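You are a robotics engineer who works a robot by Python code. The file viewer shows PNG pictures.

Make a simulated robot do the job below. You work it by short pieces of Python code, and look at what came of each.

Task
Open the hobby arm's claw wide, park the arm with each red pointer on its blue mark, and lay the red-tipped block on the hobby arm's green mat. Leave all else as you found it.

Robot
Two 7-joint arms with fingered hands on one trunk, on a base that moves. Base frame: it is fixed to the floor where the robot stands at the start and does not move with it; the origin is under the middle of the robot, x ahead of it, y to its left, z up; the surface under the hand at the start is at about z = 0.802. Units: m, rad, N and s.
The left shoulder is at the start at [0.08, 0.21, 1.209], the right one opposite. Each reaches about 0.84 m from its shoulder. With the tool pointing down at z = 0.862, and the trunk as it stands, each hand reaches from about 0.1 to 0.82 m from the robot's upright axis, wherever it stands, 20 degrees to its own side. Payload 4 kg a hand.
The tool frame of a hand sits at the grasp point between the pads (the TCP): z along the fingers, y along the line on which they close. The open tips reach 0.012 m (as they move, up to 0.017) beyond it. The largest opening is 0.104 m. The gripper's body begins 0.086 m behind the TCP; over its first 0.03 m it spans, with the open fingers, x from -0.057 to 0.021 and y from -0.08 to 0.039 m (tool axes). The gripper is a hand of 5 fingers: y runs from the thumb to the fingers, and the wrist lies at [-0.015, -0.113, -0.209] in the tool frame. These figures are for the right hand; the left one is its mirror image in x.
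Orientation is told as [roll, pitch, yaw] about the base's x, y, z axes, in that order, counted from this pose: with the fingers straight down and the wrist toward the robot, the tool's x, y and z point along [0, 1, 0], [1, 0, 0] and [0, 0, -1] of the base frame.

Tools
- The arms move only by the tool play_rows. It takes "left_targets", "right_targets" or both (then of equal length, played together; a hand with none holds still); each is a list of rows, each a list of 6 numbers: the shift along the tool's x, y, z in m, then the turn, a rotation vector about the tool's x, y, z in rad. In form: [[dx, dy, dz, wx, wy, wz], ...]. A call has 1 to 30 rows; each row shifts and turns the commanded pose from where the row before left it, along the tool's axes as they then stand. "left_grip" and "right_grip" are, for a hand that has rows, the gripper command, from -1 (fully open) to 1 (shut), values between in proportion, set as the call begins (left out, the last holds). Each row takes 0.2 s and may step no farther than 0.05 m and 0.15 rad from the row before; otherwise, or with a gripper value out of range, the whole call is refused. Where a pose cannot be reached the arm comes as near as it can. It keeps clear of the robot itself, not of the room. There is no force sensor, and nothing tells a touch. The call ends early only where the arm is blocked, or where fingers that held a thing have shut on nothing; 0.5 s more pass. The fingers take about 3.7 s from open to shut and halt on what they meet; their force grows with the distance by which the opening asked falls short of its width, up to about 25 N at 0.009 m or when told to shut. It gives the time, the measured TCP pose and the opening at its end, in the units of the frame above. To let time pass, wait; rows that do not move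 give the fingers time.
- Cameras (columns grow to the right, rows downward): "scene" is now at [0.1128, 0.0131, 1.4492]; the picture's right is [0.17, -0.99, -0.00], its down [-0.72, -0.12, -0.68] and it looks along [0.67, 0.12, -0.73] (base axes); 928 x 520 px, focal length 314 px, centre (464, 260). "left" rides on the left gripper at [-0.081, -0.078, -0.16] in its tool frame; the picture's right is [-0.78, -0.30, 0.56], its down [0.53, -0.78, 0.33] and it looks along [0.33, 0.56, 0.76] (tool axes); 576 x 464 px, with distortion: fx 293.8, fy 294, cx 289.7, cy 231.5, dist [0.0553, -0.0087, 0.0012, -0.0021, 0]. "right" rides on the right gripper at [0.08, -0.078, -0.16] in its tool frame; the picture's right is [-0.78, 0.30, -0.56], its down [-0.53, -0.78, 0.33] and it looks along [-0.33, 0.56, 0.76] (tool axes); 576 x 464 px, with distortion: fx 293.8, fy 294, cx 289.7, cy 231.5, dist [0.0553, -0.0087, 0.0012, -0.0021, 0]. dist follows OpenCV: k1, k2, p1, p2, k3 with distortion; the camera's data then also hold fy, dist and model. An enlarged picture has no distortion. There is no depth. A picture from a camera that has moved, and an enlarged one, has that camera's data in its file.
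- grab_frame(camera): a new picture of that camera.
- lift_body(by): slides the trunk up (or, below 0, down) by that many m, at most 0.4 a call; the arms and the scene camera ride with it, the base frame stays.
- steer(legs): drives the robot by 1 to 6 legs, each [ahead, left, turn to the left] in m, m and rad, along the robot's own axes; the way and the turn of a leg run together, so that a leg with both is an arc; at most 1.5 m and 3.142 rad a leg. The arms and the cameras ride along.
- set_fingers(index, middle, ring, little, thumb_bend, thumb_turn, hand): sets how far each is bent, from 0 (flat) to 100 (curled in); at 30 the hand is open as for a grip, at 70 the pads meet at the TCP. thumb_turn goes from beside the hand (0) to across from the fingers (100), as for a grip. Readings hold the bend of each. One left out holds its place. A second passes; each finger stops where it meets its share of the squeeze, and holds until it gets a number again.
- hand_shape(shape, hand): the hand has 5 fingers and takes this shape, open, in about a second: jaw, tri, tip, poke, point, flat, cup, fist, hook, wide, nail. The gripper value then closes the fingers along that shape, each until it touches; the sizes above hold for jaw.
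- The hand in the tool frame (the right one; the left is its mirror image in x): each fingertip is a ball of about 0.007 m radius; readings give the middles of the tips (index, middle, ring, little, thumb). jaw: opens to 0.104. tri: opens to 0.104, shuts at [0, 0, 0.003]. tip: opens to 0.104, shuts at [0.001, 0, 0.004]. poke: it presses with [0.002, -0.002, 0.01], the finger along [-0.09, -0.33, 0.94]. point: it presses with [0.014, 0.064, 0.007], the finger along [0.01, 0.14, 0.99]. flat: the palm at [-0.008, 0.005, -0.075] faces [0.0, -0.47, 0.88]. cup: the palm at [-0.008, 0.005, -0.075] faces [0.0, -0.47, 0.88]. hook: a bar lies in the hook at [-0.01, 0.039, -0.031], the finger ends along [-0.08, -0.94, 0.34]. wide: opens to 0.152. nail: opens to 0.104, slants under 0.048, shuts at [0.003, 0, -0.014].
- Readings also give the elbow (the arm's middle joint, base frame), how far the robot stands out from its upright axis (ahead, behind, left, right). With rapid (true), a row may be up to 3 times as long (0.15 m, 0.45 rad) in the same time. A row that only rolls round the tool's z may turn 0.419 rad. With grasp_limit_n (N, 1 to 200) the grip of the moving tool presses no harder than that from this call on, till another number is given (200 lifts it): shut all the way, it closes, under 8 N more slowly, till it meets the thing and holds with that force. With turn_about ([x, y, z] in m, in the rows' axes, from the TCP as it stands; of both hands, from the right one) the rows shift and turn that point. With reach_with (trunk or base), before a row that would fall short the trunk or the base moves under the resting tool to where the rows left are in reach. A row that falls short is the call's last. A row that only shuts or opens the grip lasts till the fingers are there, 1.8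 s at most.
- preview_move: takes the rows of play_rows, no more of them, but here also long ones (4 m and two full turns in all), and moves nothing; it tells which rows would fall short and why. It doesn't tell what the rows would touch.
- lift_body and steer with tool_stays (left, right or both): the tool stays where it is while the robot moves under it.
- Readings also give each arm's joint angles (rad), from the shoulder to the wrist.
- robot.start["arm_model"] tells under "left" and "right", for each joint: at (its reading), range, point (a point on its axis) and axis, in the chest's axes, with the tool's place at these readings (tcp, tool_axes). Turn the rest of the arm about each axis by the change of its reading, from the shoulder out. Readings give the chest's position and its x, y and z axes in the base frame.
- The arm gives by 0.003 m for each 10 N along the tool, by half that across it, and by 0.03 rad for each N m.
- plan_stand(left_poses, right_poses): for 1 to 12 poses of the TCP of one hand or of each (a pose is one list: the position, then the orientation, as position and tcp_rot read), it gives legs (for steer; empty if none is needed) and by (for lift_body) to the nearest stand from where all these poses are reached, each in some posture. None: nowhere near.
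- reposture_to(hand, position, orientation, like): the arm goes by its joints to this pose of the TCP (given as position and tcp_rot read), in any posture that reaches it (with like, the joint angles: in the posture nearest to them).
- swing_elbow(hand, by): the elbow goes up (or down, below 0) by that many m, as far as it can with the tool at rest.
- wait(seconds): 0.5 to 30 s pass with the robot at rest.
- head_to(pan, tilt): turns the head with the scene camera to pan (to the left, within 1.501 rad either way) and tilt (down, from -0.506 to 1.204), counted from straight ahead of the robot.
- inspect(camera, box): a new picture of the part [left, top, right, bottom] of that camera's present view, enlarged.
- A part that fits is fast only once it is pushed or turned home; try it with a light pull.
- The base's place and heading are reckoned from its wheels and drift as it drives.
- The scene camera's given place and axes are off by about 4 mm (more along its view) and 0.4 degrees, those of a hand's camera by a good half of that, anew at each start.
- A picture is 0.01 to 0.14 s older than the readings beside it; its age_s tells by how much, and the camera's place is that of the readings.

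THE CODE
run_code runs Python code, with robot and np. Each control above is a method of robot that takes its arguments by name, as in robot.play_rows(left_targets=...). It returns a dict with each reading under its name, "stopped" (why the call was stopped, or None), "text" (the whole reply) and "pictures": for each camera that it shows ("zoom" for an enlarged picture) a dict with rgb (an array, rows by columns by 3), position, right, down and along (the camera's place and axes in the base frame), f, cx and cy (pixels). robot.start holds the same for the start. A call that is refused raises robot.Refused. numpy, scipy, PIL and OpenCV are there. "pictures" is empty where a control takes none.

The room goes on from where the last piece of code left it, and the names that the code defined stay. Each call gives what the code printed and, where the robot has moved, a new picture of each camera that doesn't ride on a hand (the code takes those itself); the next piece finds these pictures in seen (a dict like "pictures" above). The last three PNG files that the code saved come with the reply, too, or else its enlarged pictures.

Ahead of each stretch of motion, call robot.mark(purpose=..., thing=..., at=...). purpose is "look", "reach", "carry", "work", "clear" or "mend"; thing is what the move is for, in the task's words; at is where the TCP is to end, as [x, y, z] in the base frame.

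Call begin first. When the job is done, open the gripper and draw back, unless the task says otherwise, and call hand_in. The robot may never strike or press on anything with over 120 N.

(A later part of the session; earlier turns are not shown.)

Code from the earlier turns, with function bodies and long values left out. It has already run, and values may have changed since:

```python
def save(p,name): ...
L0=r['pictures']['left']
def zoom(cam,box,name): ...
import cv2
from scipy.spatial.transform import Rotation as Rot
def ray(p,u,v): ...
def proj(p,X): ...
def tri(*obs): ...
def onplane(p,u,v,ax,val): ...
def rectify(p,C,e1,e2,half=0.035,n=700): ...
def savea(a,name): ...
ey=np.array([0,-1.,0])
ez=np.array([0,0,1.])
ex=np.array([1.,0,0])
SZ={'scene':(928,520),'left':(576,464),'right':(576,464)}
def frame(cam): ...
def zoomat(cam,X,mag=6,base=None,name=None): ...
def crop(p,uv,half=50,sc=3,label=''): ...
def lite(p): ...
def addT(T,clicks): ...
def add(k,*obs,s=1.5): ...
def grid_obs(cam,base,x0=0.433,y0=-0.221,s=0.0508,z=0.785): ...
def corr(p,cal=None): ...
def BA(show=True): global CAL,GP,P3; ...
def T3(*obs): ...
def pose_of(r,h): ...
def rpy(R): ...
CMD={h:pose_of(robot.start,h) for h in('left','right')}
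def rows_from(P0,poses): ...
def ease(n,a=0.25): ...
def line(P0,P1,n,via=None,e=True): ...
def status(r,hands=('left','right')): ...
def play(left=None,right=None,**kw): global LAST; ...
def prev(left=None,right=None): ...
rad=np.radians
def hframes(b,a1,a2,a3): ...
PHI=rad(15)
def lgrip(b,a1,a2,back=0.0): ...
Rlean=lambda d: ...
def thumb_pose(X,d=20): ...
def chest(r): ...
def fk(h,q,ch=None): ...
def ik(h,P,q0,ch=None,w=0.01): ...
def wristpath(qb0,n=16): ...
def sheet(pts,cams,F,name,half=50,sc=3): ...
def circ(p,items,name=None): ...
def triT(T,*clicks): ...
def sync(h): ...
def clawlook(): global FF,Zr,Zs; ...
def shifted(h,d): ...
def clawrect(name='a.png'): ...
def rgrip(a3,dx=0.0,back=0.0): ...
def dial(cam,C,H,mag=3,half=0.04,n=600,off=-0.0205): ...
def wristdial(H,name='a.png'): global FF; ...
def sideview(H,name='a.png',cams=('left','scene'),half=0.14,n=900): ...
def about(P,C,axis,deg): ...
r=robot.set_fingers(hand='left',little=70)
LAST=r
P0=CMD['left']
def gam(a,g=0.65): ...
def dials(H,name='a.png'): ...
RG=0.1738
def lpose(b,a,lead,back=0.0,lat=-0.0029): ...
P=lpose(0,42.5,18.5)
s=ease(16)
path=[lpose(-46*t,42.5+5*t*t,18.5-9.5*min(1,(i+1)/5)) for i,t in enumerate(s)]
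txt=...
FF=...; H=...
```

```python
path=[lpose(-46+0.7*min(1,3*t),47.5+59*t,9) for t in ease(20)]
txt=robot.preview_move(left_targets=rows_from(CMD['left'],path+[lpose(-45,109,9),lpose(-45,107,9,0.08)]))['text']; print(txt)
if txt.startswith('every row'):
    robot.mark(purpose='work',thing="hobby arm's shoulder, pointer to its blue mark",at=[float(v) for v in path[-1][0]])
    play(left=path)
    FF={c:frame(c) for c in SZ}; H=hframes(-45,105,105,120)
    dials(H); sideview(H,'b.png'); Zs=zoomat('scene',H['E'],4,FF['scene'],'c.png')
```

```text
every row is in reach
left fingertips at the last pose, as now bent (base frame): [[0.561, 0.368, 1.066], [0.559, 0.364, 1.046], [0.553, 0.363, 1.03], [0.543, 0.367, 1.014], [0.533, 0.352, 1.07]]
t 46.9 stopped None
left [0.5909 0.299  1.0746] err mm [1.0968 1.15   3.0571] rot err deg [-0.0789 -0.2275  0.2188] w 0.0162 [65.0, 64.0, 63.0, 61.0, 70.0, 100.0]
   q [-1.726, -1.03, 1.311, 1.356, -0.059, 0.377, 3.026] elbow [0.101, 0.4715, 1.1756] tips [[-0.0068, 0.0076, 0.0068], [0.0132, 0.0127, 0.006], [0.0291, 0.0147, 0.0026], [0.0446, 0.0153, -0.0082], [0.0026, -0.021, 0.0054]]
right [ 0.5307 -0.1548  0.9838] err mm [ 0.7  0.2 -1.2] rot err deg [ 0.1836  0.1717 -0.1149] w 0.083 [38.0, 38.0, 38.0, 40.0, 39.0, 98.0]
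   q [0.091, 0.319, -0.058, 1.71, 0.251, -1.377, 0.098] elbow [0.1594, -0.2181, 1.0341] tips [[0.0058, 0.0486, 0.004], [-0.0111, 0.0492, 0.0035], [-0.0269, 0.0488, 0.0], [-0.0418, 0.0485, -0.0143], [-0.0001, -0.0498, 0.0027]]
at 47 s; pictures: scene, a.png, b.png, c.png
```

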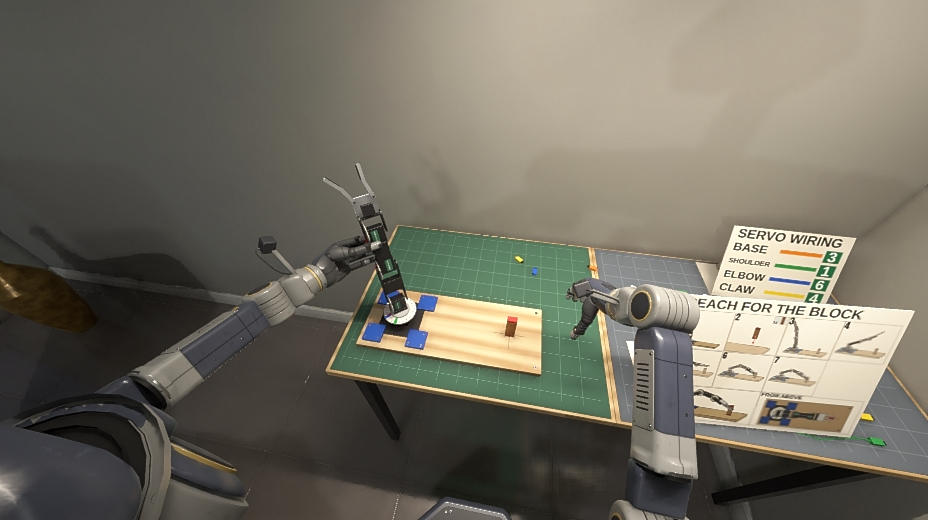

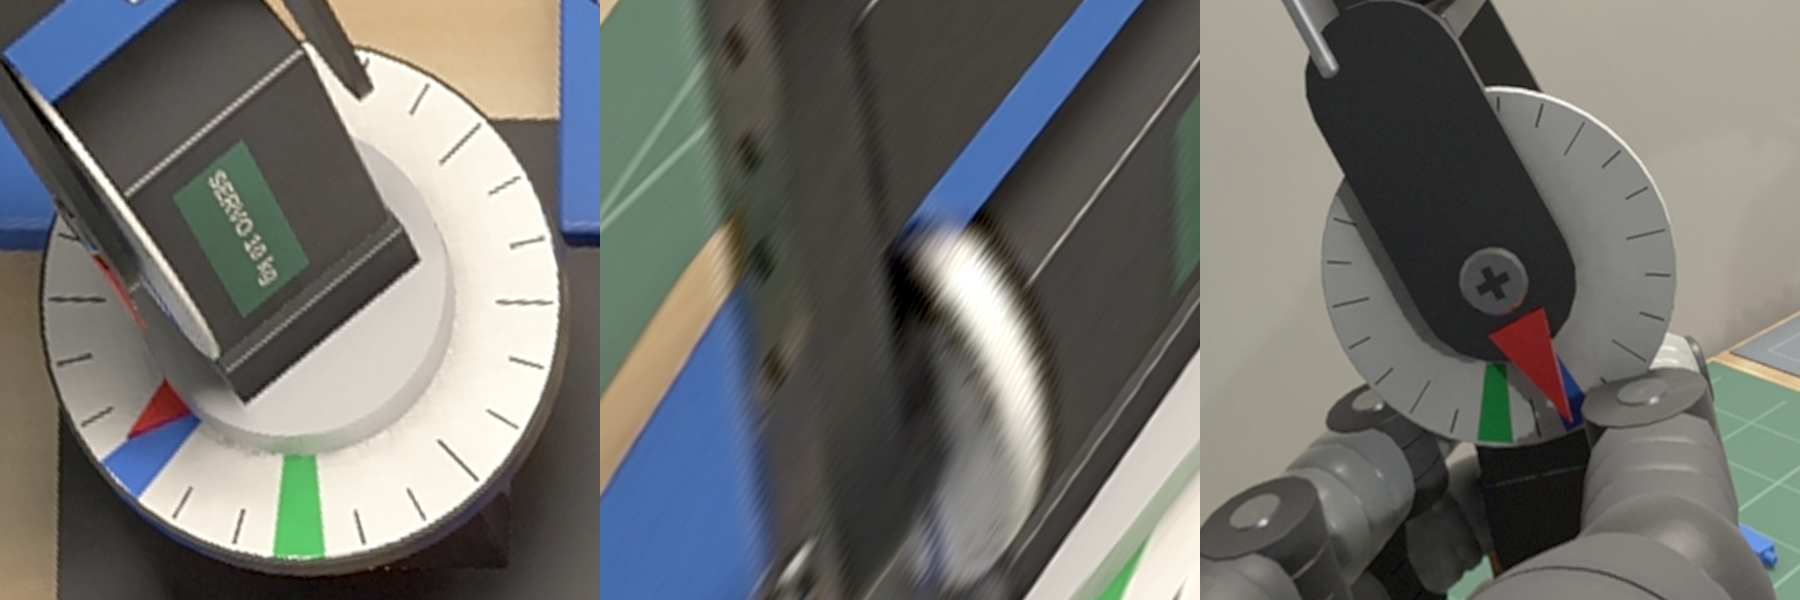

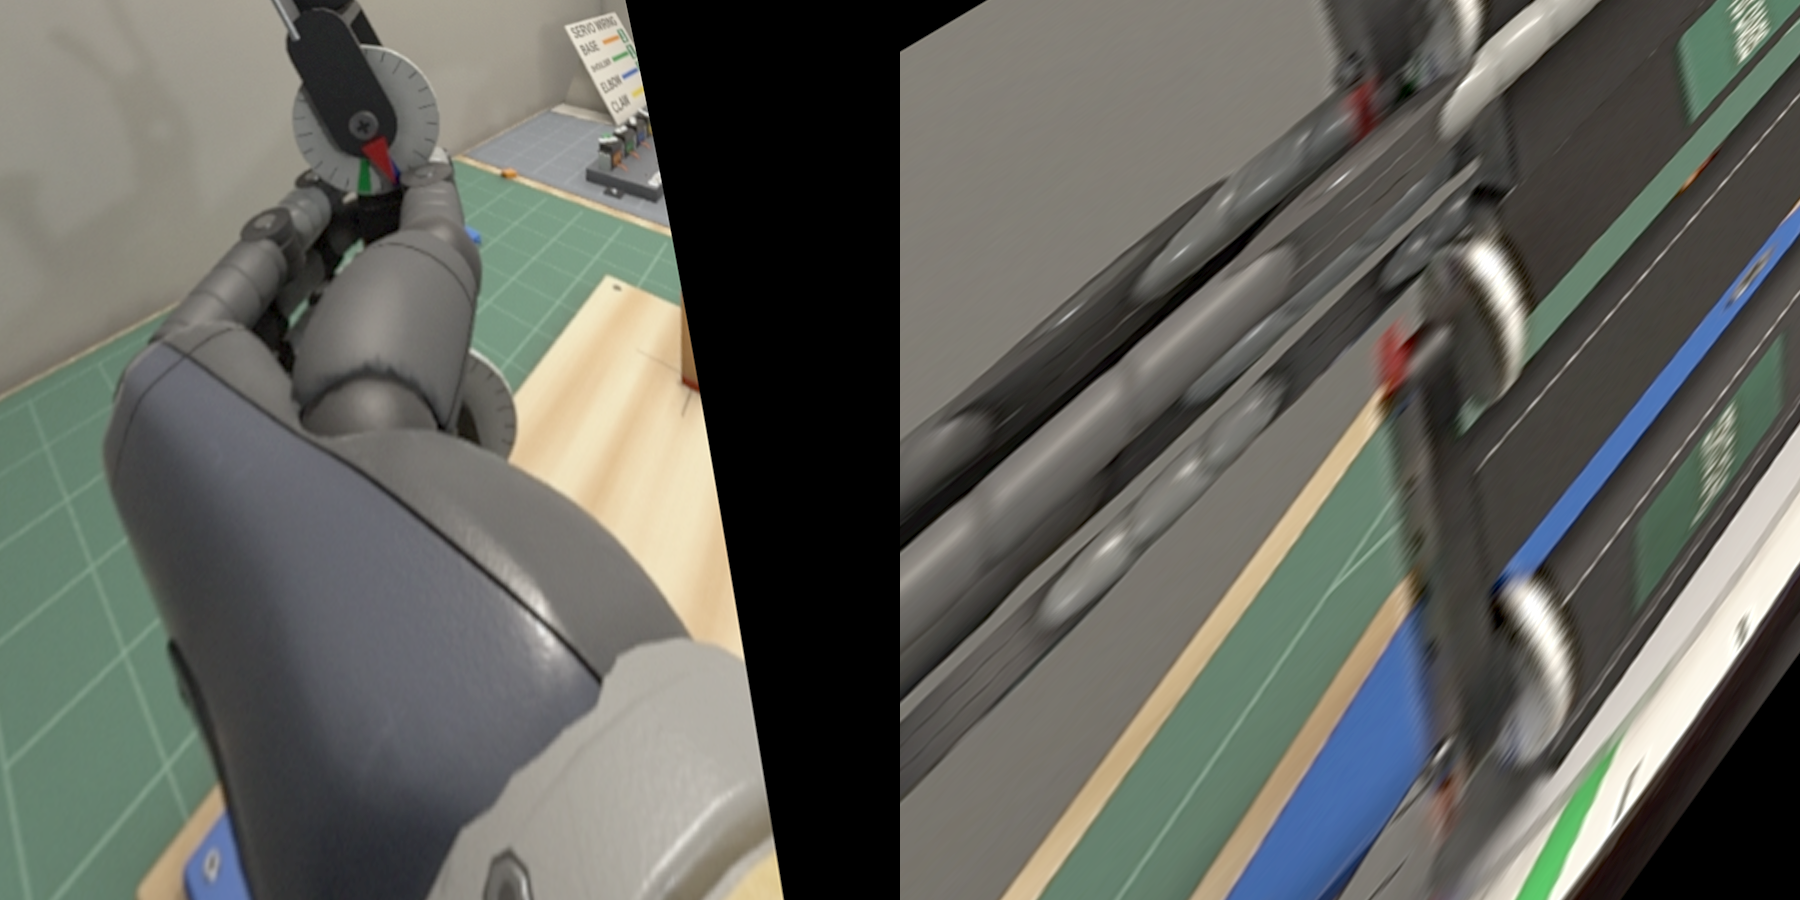

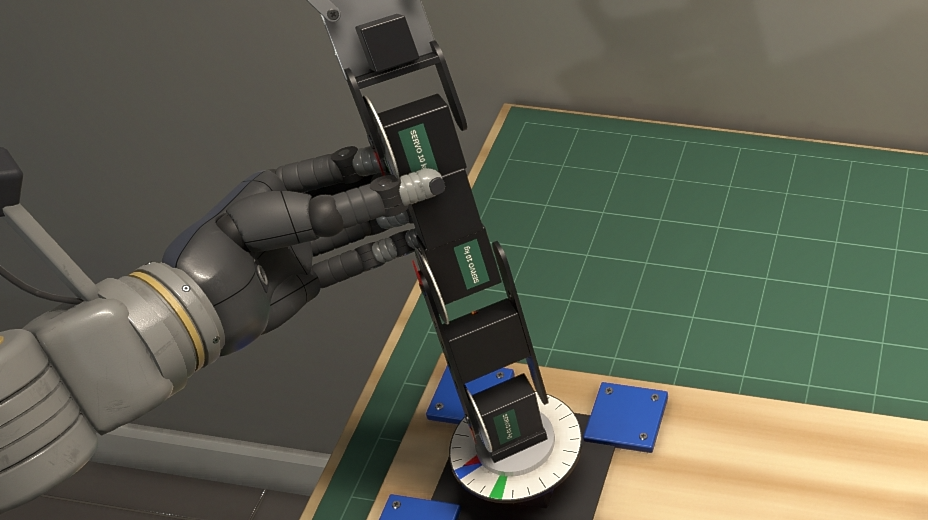

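```python
H=hframes(-51,105,105,120)
def big(H,name='a.png'):
    zb=zoomat('scene',[0.5565,0.2613,0.862],6,FF['scene'])
    b=rectify(corr(zb),[0.5565,0.2613,0.8605],ey,ex,half=0.05,n=900)
    z=zoomat('left',H['W'],2,FF['left'])
    w=rectify(corr(z),H['W']-0.026*H['X'],H['f'],ez,half=0.045,n=900)
    savea(gam(np.hstack([b,w])),name)
big(H)
Zs=zoomat('scene',(H['S']+H['E'])/2,8,FF['scene'],'b.png')
Zs2=zoomat('scene',(H['W']+H['E'])/2,6,FF['scene'],'c.png')
```

```text
at 47 s; pictures: a.png, b.png, c.png
```

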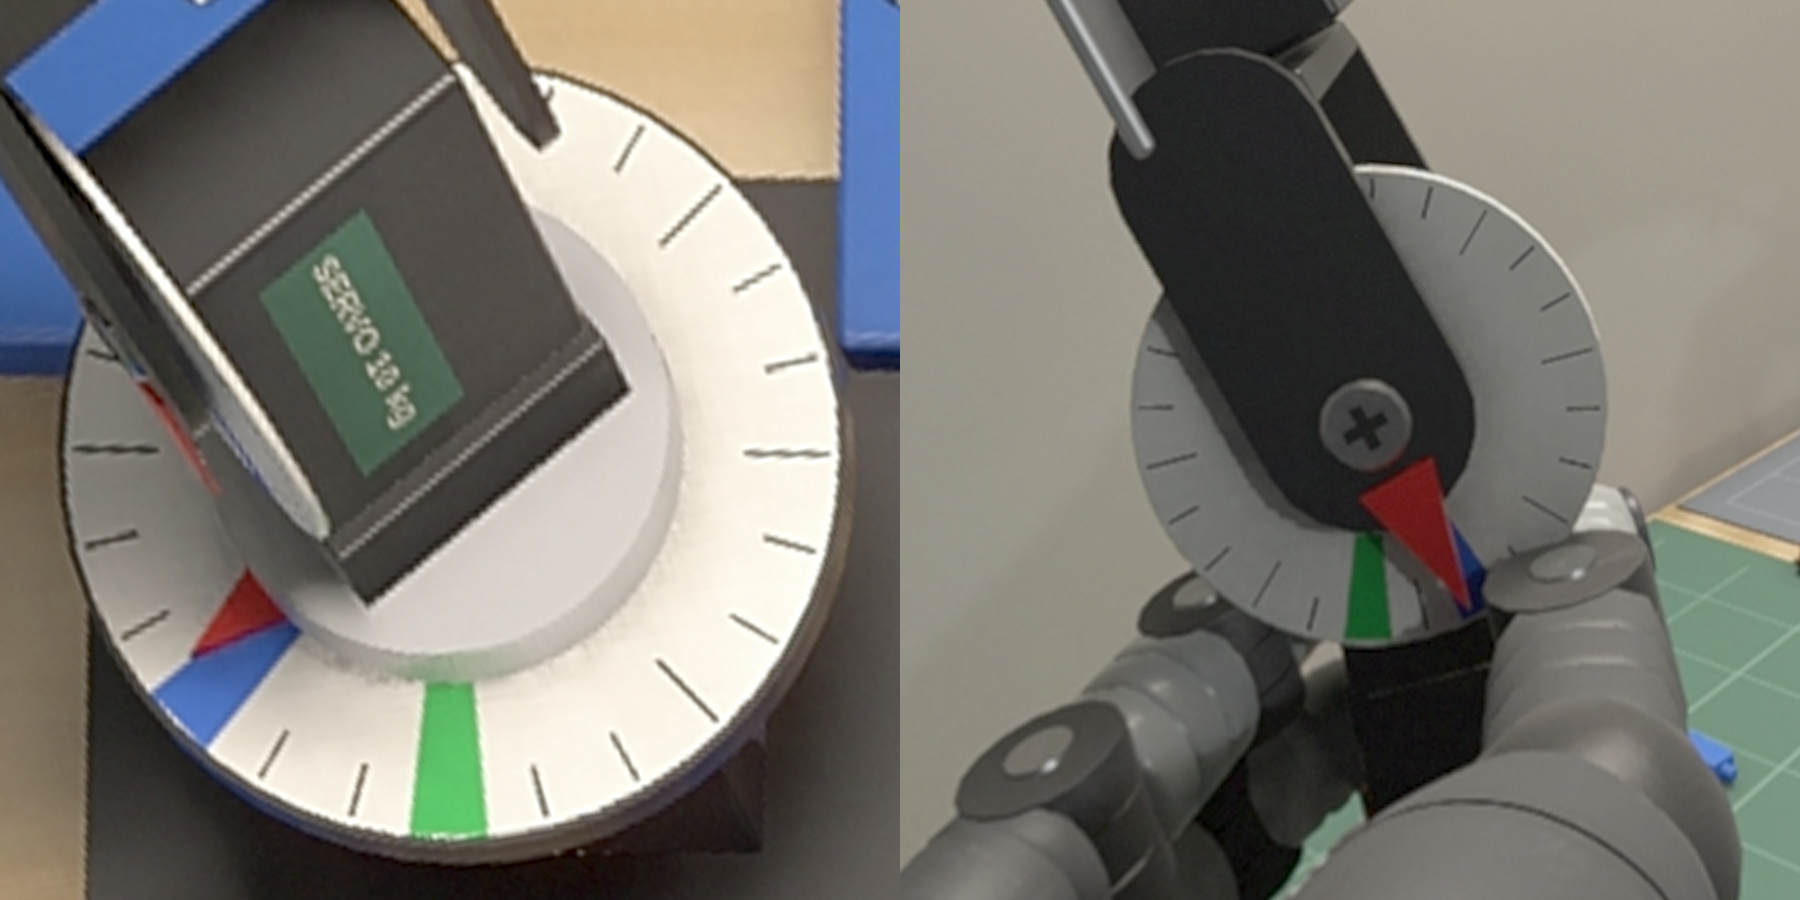

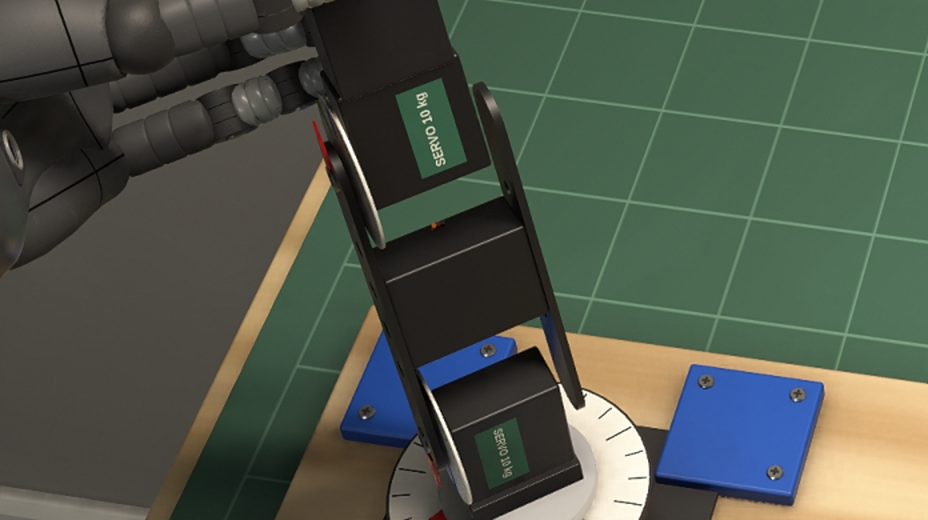

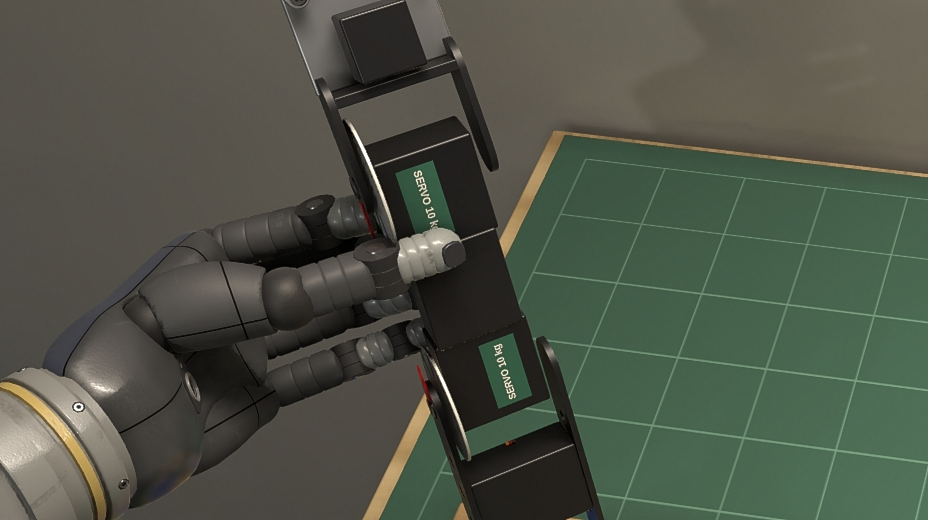

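```python
path=[lpose(-45.3+7*t,106.5,9) for t in ease(5)]
robot.mark(purpose='work',thing="hobby arm's base, pointer to its blue mark",at=[float(v) for v in path[-1][0]])
play(left=path)
FF={c:frame(c) for c in SZ}; H=hframes(-45,105,105,120); big(H)
```

```text
t 48.3 stopped None
left [0.5871 0.3032 1.0752] err mm [1.9993 1.5638 3.6571] rot err deg [ 0.0777 -0.1461  0.0803] w 0.0161 [65.0, 63.0, 62.0, 61.0, 70.0, 100.0]
   q [-1.66, -0.976, 1.297, 1.457, 0.049, 0.216, 2.878] elbow [0.08, 0.4618, 1.1615] tips [[-0.0069, 0.0095, 0.0057], [0.0122, 0.0143, 0.006], [0.0288, 0.0156, 0.0022], [0.0438, 0.0163, -0.0083], [0.0029, -0.0199, 0.0049]]
right [ 0.5307 -0.1546  0.9839] err mm [ 0.7  0.4 -1.1] rot err deg [ 0.1836  0.1717 -0.1149] w 0.083 [38.0, 38.0, 38.0, 40.0, 39.0, 98.0]
   q [0.091, 0.318, -0.058, 1.709, 0.251, -1.372, 0.096] elbow [0.1532, -0.2193, 1.0346] tips [[0.0058, 0.0486, 0.004], [-0.0111, 0.0492, 0.0035], [-0.0269, 0.0488, 0.0], [-0.0418, 0.0485, -0.0143], [-0.0001, -0.0498, 0.0027]]
at 48 s; pictures: scene, a.png
```

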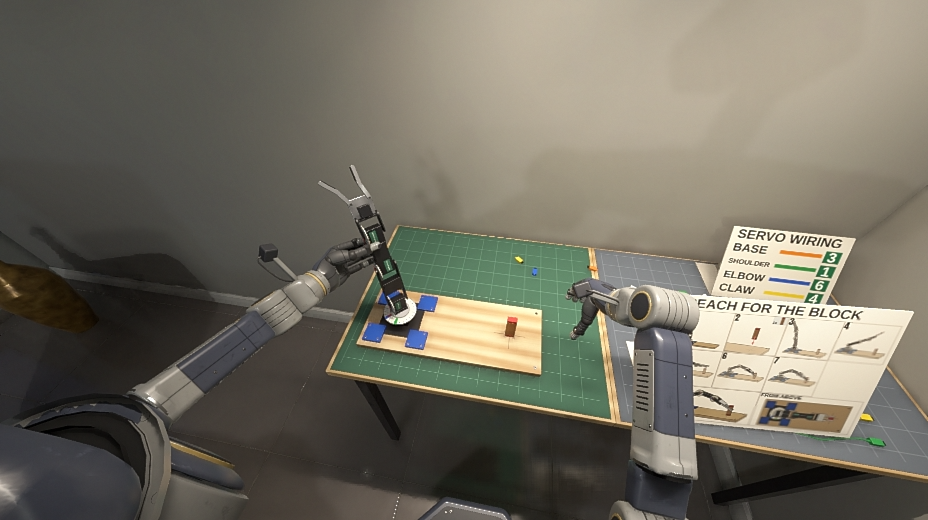

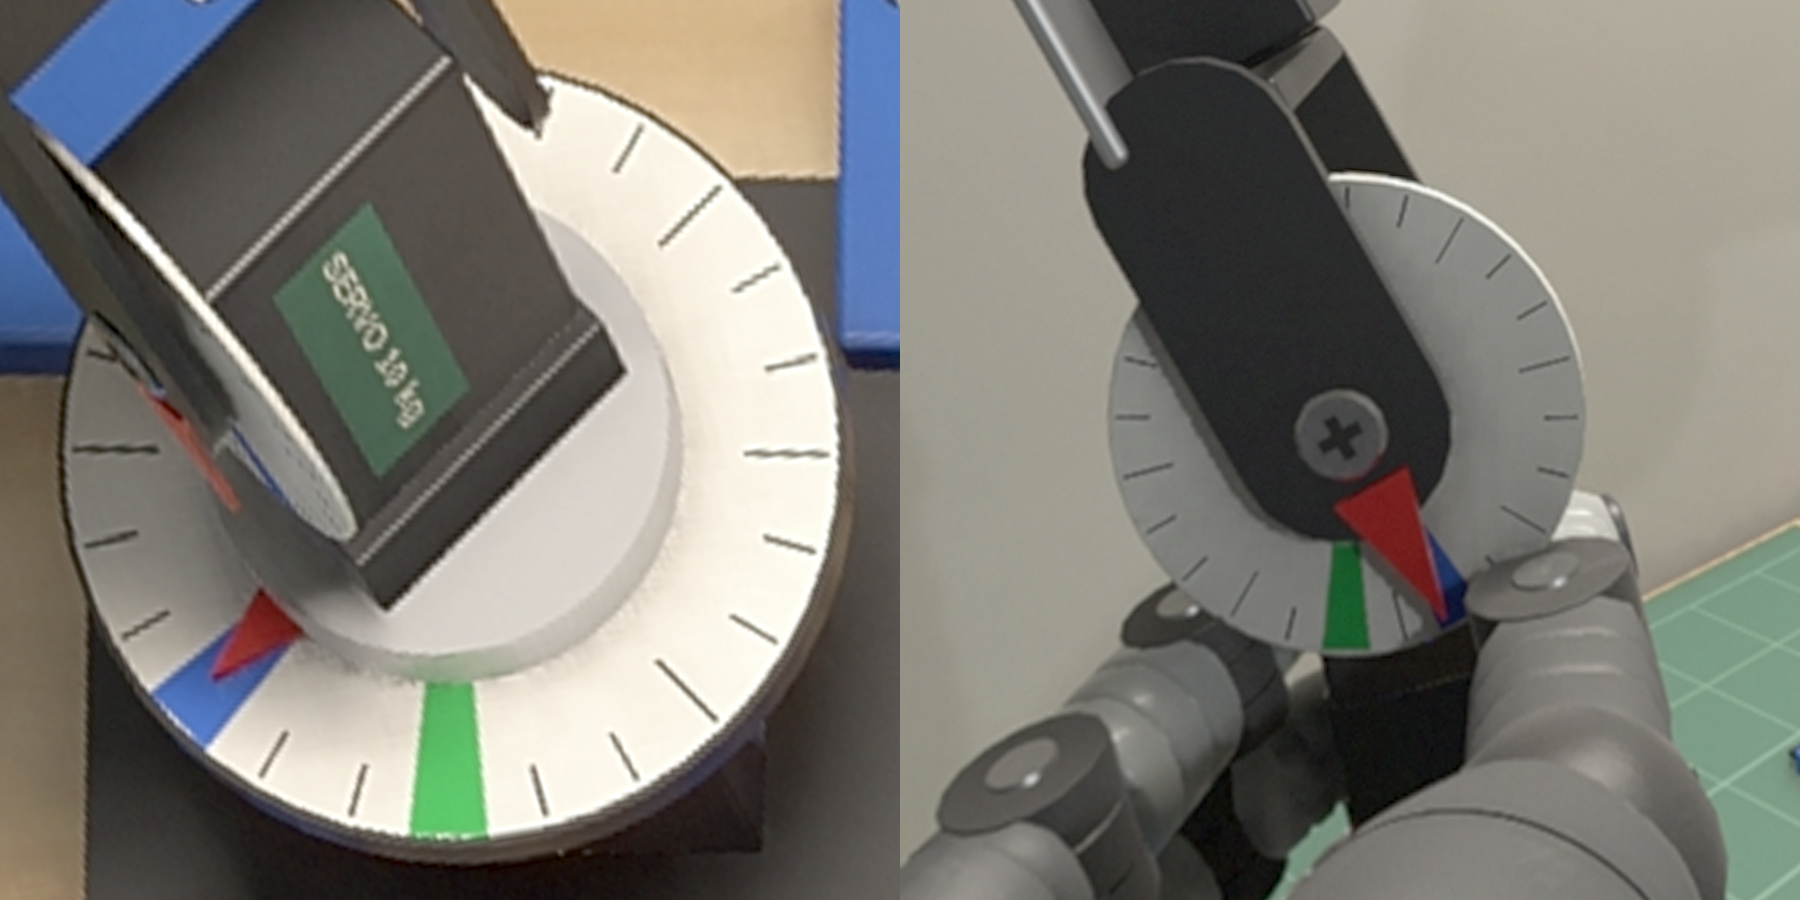

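```python
def camat(h,P):
    p,R=P; sg=-1 if h=='left' else 1
    rt=np.array([-0.7764,0.2966*sg,-0.5561*sg]); dn=np.array([-0.5342*sg,-0.7778,0.3309]); al=np.array([-0.3344*sg,0.554,0.7624])
    if h=='left': rt=np.array([-0.7764,-0.2966,0.5561])
    return dict(position=p+R@[0.0805*sg,-0.078,-0.16],right=R@rt,down=R@dn,along=R@al,f=293.8,fy=294,cx=289.7,cy=231.5,dist=L0['dist'])
P0=CMD['left']
for back,dn,sd in((0.12,0,0),(0.13,0.03,0),(0.13,0.05,0.0),(0.14,0.05,0.02),(0.15,0.07,0.02)):
    P=(P0[0]-back*P0[1][:,2]-dn*ez+sd*P0[1][:,1],P0[1]); c=camat('left',P)
    print(back,dn,sd,P[0],[proj(c,H[k]-0.024*H['X']).round() for k in 'SEW'],proj(c,[0.53,0.288,0.86]).round())
    prev(left=[P])
# block
Zb=zoomat('scene',[0.555,-0.034,0.86],10,FF['scene'],'a.png')
def Rpick(beta):
    z=np.array([np.cos(rad(beta)),0,-np.sin(rad(beta))]); y=np.array([0,-1.,0]); return np.stack([np.cross(y,z),y,z],1)
for beta in (30,45,55):
    G=np.array([0.555,-0.034,0.872]); R=Rpick(beta)
    seq=[(G-0.06*R[:,2],R),(G,R),(G+[0,0,0.04],R),(np.array([0.56,-0.175,0.87]),Rlean(-beta)),(np.array([0.56,-0.175,0.812]),Rlean(-beta))]
    print(beta); prev(right=seq); q=np.array(LAST['right_joint angles']); Pp=CMD['right']
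    for P in seq:
        for Pi in line(Pp,P,4,e=False): q,e=ik('right',Pi,q)
        Pp=P; pts=fk('right',q)[2]; print(q.round(2),round(e,4),'elbow',pts[3].round(3),'wrist',pts[5].round(3),'cam',camat('right',P)['position'].round(3))
```

```text
0.12 0 0 [0.5122 0.396  1.0582] [array([214., 356.]), array([295., 332.]), array([394., 305.])] [175. 356.]
every row is in reach
left fingertips at the last pose, as now bent (base frame): [[0.523, 0.398, 1.061], [0.522, 0.394, 1.042], [0.516, 0.393, 1.026], [0.506, 0.395, 1.011], [0.498, 0.38, 1.064]]
0.13 0.03 0 [0.5061 0.4039 1.0271] [array([242., 358.]), array([328., 334.]), array([435., 306.])] [202. 357.]
every row is in reach
left fingertips at the last pose, as now bent (base frame): [[0.517, 0.406, 1.03], [0.516, 0.402, 1.011], [0.51, 0.4, 0.995], [0.5, 0.403, 0.98], [0.492, 0.388, 1.033]]
0.13 0.05 0.0 [0.5061 0.4039 1.0071] [array([257., 359.]), array([348., 335.]), array([463., 306.])] [216. 358.]
every row is in reach
left fingertips at the last pose, as now bent (base frame): [[0.517, 0.406, 1.01], [0.516, 0.402, 0.991], [0.51, 0.4, 0.975], [0.5, 0.403, 0.96], [0.492, 0.388, 1.013]]
0.14 0.05 0.02 [0.515  0.4221 0.9976] [array([267., 379.]), array([361., 357.]), array([481., 332.])] [225. 377.]
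every row is in reach
left fingertips at the last pose, as now bent (base frame): [[0.526, 0.424, 1.001], [0.525, 0.42, 0.982], [0.519, 0.419, 0.965], [0.509, 0.422, 0.95], [0.501, 0.406, 1.004]]
0.15 0.07 0.02 [0.5089 0.4299 0.9765] [array([289., 380.]), array([387., 359.]), array([512., 334.])] [247. 379.]
every row is in reach
left fingertips at the last pose, as now bent (base frame): [[0.52, 0.432, 0.98], [0.519, 0.428, 0.961], [0.513, 0.427, 0.944], [0.503, 0.429, 0.929], [0.495, 0.414, 0.983]]
30
every row is in reach
right fingertips at the last pose, as now bent (base frame): [[0.609, -0.171, 0.805], [0.609, -0.186, 0.813], [0.609, -0.198, 0.825], [0.608, -0.204, 0.844], [0.51, -0.176, 0.809]]
[-0.87  0.31 -0.02  1.07 -1.15 -1.53  3.  ] 0.0006 elbow [ 0.128 -0.153  1.033] wrist [0.314 0.079 0.994] cam [0.405 0.044 1.052]
[-1.14  0.51  0.73  0.82 -1.57 -1.2   3.  ] 0.0604 elbow [ 0.124 -0.082  1.055] wrist [0.367 0.075 0.973] cam [0.457 0.044 1.022]
[-1.19  0.5   0.73  0.94 -1.54 -1.25  2.92] 0.0 elbow [ 0.118 -0.082  1.054] wrist [0.366 0.08  1.004] cam [0.457 0.044 1.062]
[-0.79  0.42  0.69  1.22 -0.88 -0.99  0.16] 0.0 elbow [ 0.149 -0.122  1.044] wrist [ 0.447 -0.083  1.059] cam [ 0.482 -0.025  0.968]
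[-0.74  0.42  0.68  1.02 -0.98 -0.85  0.32] 0.0 elbow [ 0.152 -0.126  1.044] wrist [ 0.447 -0.083  1.001] cam [ 0.482 -0.025  0.91 ]
45
every row is in reach
right fingertips at the last pose, as now bent (base frame): [[0.609, -0.173, 0.804], [0.609, -0.185, 0.816], [0.609, -0.193, 0.83], [0.608, -0.194, 0.851], [0.51, -0.176, 0.809]]
[-0.62  0.4  -0.29  1.15 -0.85 -1.66  2.7 ] 0.0001 elbow [ 0.166 -0.155  1.041] wrist [0.354 0.08  1.052] cam [0.456 0.044 1.084]
[-0.6   0.52 -0.28  0.85 -0.83 -1.5   2.81] 0.0 elbow [ 0.194 -0.138  1.055] wrist [0.396 0.08  1.009] cam [0.499 0.044 1.042]
[-0.58  0.51 -0.28  1.   -0.83 -1.58  2.7 ] 0.0 elbow [ 0.192 -0.141  1.053] wrist [0.396 0.08  1.049] cam [0.499 0.044 1.082]
[-0.14  0.45 -0.48  1.04 -0.78 -1.29  0.5 ] 0.0 elbow [ 0.195 -0.201  1.046] wrist [ 0.447 -0.038  1.029] cam [ 0.482 -0.005  0.926]
[-0.18  0.48 -0.5   0.8  -0.81 -1.18  0.69] 0.0 elbow [ 0.203 -0.195  1.05 ] wrist [ 0.447 -0.038  0.971] cam [ 0.482 -0.005  0.868]
55
every row is in reach
right fingertips at the last pose, as now bent (base frame): [[0.609, -0.174, 0.804], [0.609, -0.184, 0.818], [0.609, -0.19, 0.833], [0.608, -0.187, 0.853], [0.51, -0.177, 0.809]]
[-0.62  0.49 -0.22  1.13 -0.75 -1.72  2.51] 0.0001 elbow [ 0.185 -0.139  1.051] wrist [0.388 0.08  1.084] cam [0.495 0.044 1.098]
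[-0.6   0.58 -0.21  0.84 -0.74 -1.54  2.62] 0.0 elbow [ 0.206 -0.127  1.063] wrist [0.423 0.08  1.035] cam [0.529 0.044 1.049]
[-0.59  0.58 -0.2   0.97 -0.74 -1.64  2.52] 0.0 elbow [ 0.206 -0.129  1.063] wrist [0.423 0.08  1.075] cam [0.529 0.044 1.089]
[-0.21  0.5  -0.54  0.89 -0.87 -1.37  0.56] 0.0 elbow [ 0.21  -0.191  1.054] wrist [ 0.447 -0.012  1.002] cam [0.482 0.002 0.896]
[-0.29  0.57 -0.55  0.59 -0.87 -1.26  0.77] 0.0 elbow [ 0.224 -0.177  1.062] wrist [ 0.447 -0.012  0.944] cam [0.482 0.002 0.838]
at 48 s; pictures: scene, a.png
```

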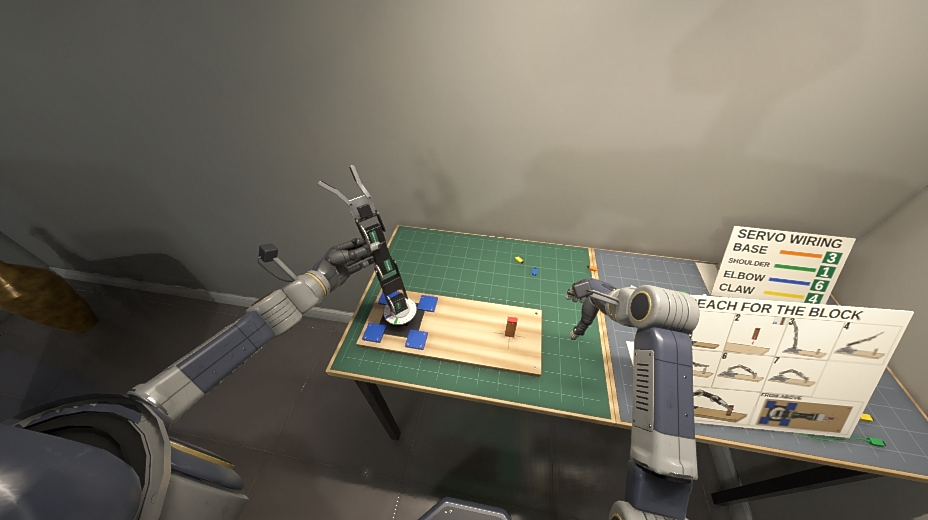

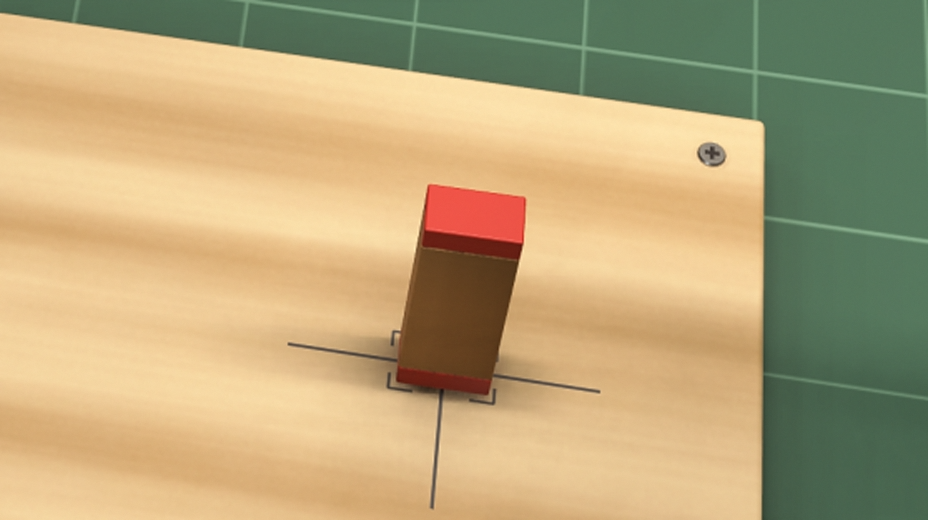

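```python
P0=CMD['left']; Pb=(P0[0]-0.15*P0[1][:,2]-0.07*ez+0.03*P0[1][:,1],P0[1])
path=[P0]*6+line(P0,Pb,12,via=[P0[0]-0.11*P0[1][:,2]])
txt=robot.preview_move(left_targets=rows_from(P0,path))['text']; print(txt)
if txt.startswith('every row'):
    robot.mark(purpose='clear',thing="hobby arm's forearm",at=[float(v) for v in Pb[0]])
    play(left=path,left_grip=-0.6)
    FF={c:frame(c) for c in SZ}
    def alldials(name='a.png'):
        zb=zoomat('scene',[0.5565,0.2613,0.862],6,FF['scene'])
        b=rectify(corr(zb),[0.5565,0.2613,0.8605],ey,ex,half=0.05,n=700)
        d=[dial('left',H[k],H,5,half=0.035,n=700) for k in 'SEW']
        savea(gam(np.vstack([np.hstack([b,d[0]]),np.hstack(d[1:])])),name)
    alldials(); save(FF['left'],'b.png')
```

```text
every row is in reach
left fingertips at the last pose, as now bent (base frame): [[0.527, 0.437, 0.976], [0.526, 0.433, 0.957], [0.521, 0.432, 0.94], [0.51, 0.435, 0.925], [0.503, 0.419, 0.979]]
t 54.1 stopped None
left [0.5163 0.4357 0.9735] err mm [-0.0494  0.5675  1.1461] rot err deg [-0.0079 -0.2056  0.1278] w 0.0825 [38.0, 38.0, 38.0, 41.0, 38.0, 99.0]
   q [-1.58, -0.946, 1.196, 0.925, 0.079, 0.805, 2.817] elbow [0.0628, 0.4586, 1.1558] tips [[-0.006, 0.0492, 0.0044], [0.011, 0.0485, 0.0044], [0.0279, 0.0493, -0.0002], [0.042, 0.0466, -0.0138], [-0.0007, -0.0499, 0.0027]]
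right [ 0.5303 -0.1545  0.9839] err mm [ 0.3  0.5 -1.1] rot err deg [ 0.1835  0.1718 -0.0576] w 0.083 [38.0, 38.0, 38.0, 40.0, 39.0, 98.0]
   q [0.091, 0.318, -0.058, 1.707, 0.251, -1.372, 0.096] elbow [0.1559, -0.2195, 1.0309] tips [[0.0058, 0.0486, 0.004], [-0.0111, 0.0492, 0.0035], [-0.0269, 0.0488, 0.0], [-0.0418, 0.0485, -0.0143], [-0.0001, -0.0498, 0.0027]]
at 54 s; pictures: scene, a.png, b.png
```

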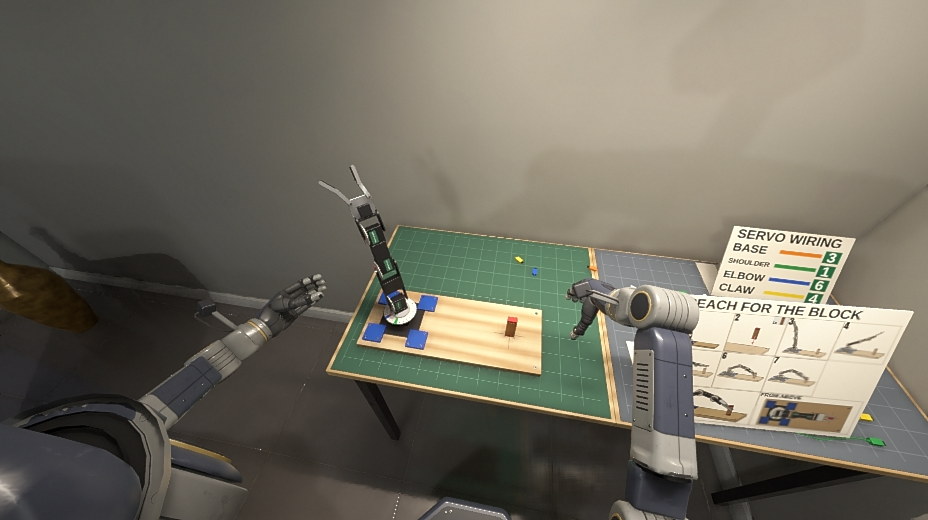

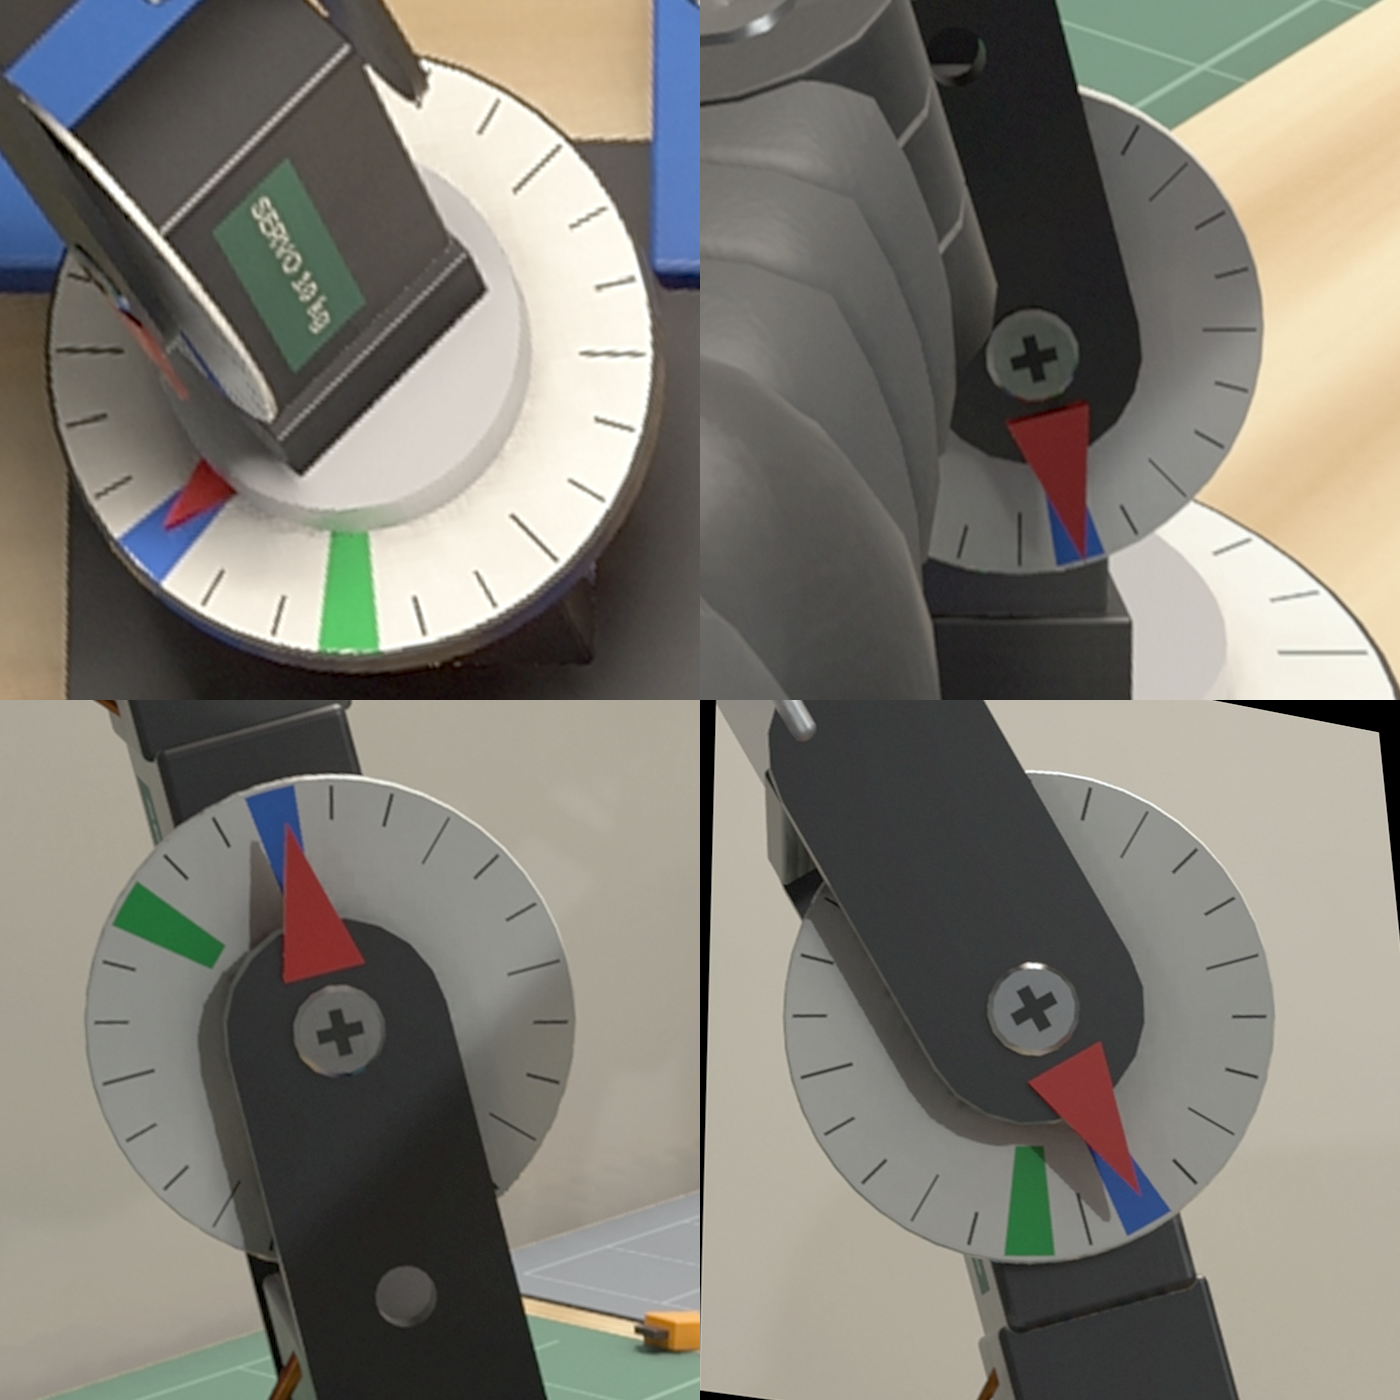

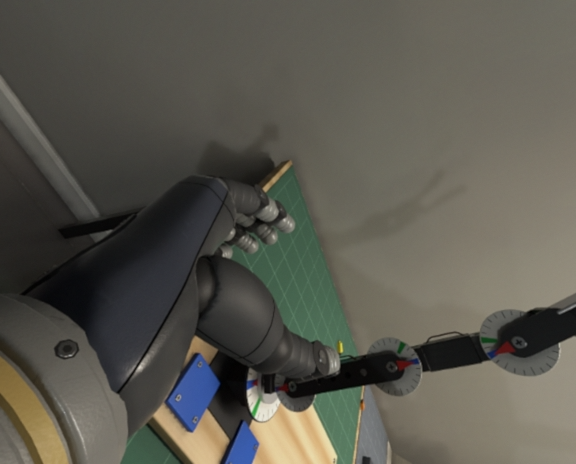

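```python
cs=np.array([onplane(corr(Zb),u,v,2,0.895) for u,v in ((428,185),(526,198),(523,243),(423,230))]); print(cs,cs.mean(0))
print([onplane(corr(Zb),u,v,2,0.820) for u,v in ((397,381),(489,393))])
BC=cs.mean(0); BETA=42; Rp=Rpick(BETA)
G=np.array([BC[0]-0.0015,BC[1],0.873])-Rp@np.array([0.001,0,0.004])
robot.mark(purpose='reach',thing='red-tipped block',at=[float(v) for v in G])
Ppre=(G-0.04*Rp[:,2],Rp)
path=line(CMD['right'],Ppre,18,via=[Ppre[0]-0.05*Rp[:,2]+[0,-0.01,0.04]])
print(max(np.linalg.norm(r[3:]) for r in rows_from(CMD['right'],path)))
txt=robot.preview_move(right_targets=rows_from(CMD['right'],path+[(G,Rp),(G+[0,0,0.04],Rp),(np.array([0.56,-0.18,0.87]),Rlean(-BETA)),(np.array([0.56,-0.18,0.81]),Rlean(-BETA))]))['text']; print(txt)
if txt.startswith('every row'):
    r=robot.hand_shape(shape='tip',hand='right'); LAST=r
    play(right=path,right_grip=-0.1)
    FF={c:frame(c) for c in SZ}; save(FF['right'],'a.png'); Zr=zoomat('right',BC,2.5,FF['right'],'b.png')
```

```text
[[ 0.5609 -0.0225  0.895 ]
 [ 0.5612 -0.0469  0.895 ]
 [ 0.548  -0.0468  0.895 ]
 [ 0.5477 -0.0222  0.895 ]] [ 0.5545 -0.0346  0.895 ]
[array([ 0.5484, -0.0229,  0.82  ]), array([ 0.5489, -0.0472,  0.82  ])]
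0.12233694652646308
every row is in reach
right fingertips at the last pose, as now bent (base frame): [[0.609, -0.177, 0.802], [0.609, -0.19, 0.814], [0.609, -0.199, 0.827], [0.608, -0.201, 0.848], [0.51, -0.181, 0.807]]
t 59.7 stopped None
left [0.5163 0.4358 0.9733] err mm [-0.0494  0.6675  0.9461] rot err deg [-0.0079 -0.2056  0.1278] w 0.0825 [38.0, 38.0, 38.0, 41.0, 38.0, 99.0]
   q [-1.578, -0.946, 1.196, 0.927, 0.077, 0.803, 2.817] elbow [0.0634, 0.4559, 1.1586] tips [[-0.006, 0.0492, 0.0044], [0.011, 0.0485, 0.0044], [0.0279, 0.0493, -0.0002], [0.042, 0.0466, -0.0138], [-0.0007, -0.0499, 0.0027]]
right [ 0.52   -0.0334  0.901 ] err mm [ 0.4173  1.2263 -0.6986] rot err deg [0.2291 0.1581 0.0459] w 0.0563 [48.0, 93.0, 95.0, 96.0, 50.0, 100.0]
   q [-0.602, 0.4, -0.326, 1.091, -0.867, -1.611, 2.791] elbow [0.1649, -0.1591, 1.0415] tips [[0.0012, 0.0348, 0.0042], [-0.0083, -0.0038, -0.0465], [-0.0257, -0.0068, -0.0548], [-0.0365, -0.008, -0.0615], [0.0, -0.0363, 0.0025]]
at 60 s; pictures: scene, a.png, b.png
```

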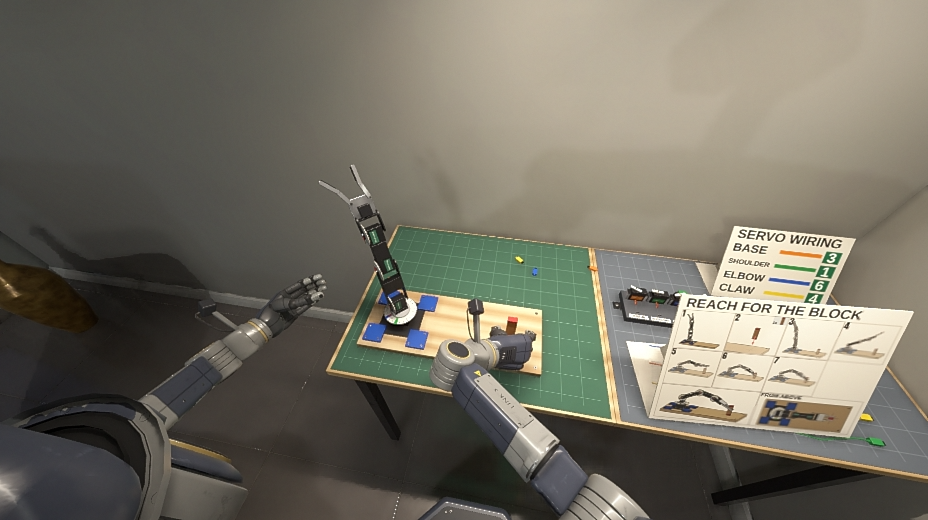

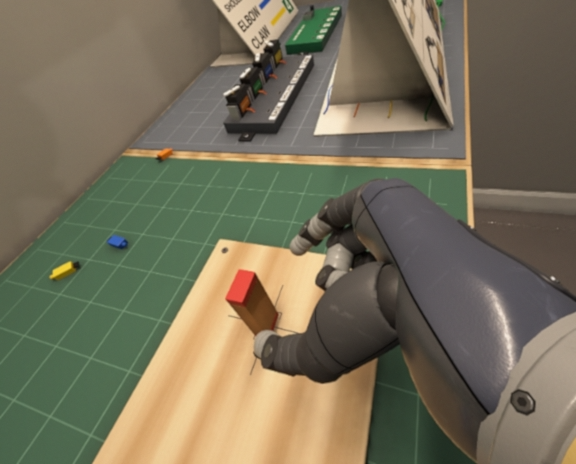

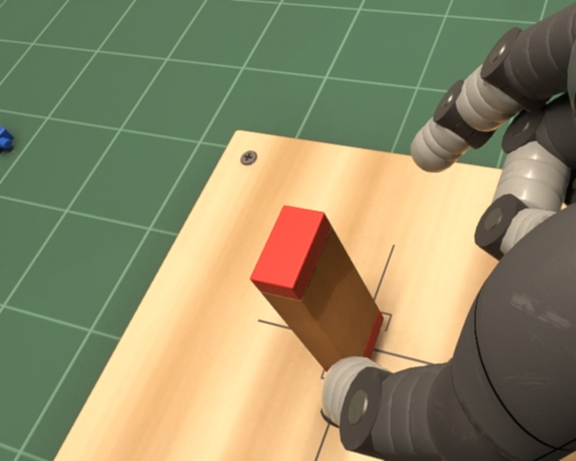

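```python
c2=np.array([T3((Zb,*a),(Zr,*b))[0] for a,b in zip(((428,185),(526,198),(523,243),(423,230)),((251,277),(284,206),(324,212),(293,289)))]); print(c2.mean(0))
c3=np.array([onplane(corr(Zr),u,v,2,0.895) for u,v in ((251,277),(284,206),(324,212),(293,289))]).mean(0); print(c3)
if np.linalg.norm(c3-BC)<0.004:
    BC=(BC+c3)/2
    G=np.array([BC[0]-0.0015,BC[1],0.873])-Rp@np.array([0.001,0,0.004])
    robot.mark(purpose='reach',thing='red-tipped block',at=[float(v) for v in G])
    play(right=line(CMD['right'],(G,Rp),6),right_grip=0.1)
    r=play(right=[CMD['right']],right_grip=1,grasp_limit_n=12)
    FF={c:frame(c) for c in SZ}; Zr=zoomat('right',BC,2.5,FF['right'],'b.png'); zoomat('scene',BC,8,FF['scene'],'a.png')
```

```text
[ 0.5601 -0.0352  0.8851]
[ 0.5537 -0.0306  0.895 ]
at 60 s; pictures: none, as the robot has not moved
```

```python
r=robot.grab_frame(camera='right'); print(r.get('right_position'),r.get('right_tcp_rot'))
FF={c:frame(c) for c in SZ}; Zr=zoomat('right',BC,2.5,FF['right']); Zs=zoomat('scene',BC,8,FF['scene'])
p,R=pose_of(LAST,'right'); tp=np.array(LAST['right_fingertips'])
print(R.T@(FF['right']['position']-p))
it=[(p+R@tp[i],0.007,(0,255,255)) for i in (0,4)]+[(P3[k],0.001,(0,0,255)) for k in('FR','crossR','crossN')]+[(c,0.0007,(0,255,0)) for c in cs]
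savea(cv2.resize(circ(Zr,it),None,fx=2,fy=2),'a.png'); circ(Zs,it,'b.png')
print(onplane(corr(Zr),248,157,2,0.821),P3['FR'],onplane(corr(Zr),394,245,2,0.820),P3['crossR'])
```

```text
None None
[ 0.0792 -0.0775 -0.1608]
[ 0.6331 -0.1001  0.821 ] [ 0.6345 -0.1044  0.8205] [ 0.5531 -0.0718  0.82  ] [ 0.5541 -0.0759  0.8202]
at 60 s; pictures: a.png, b.png
```

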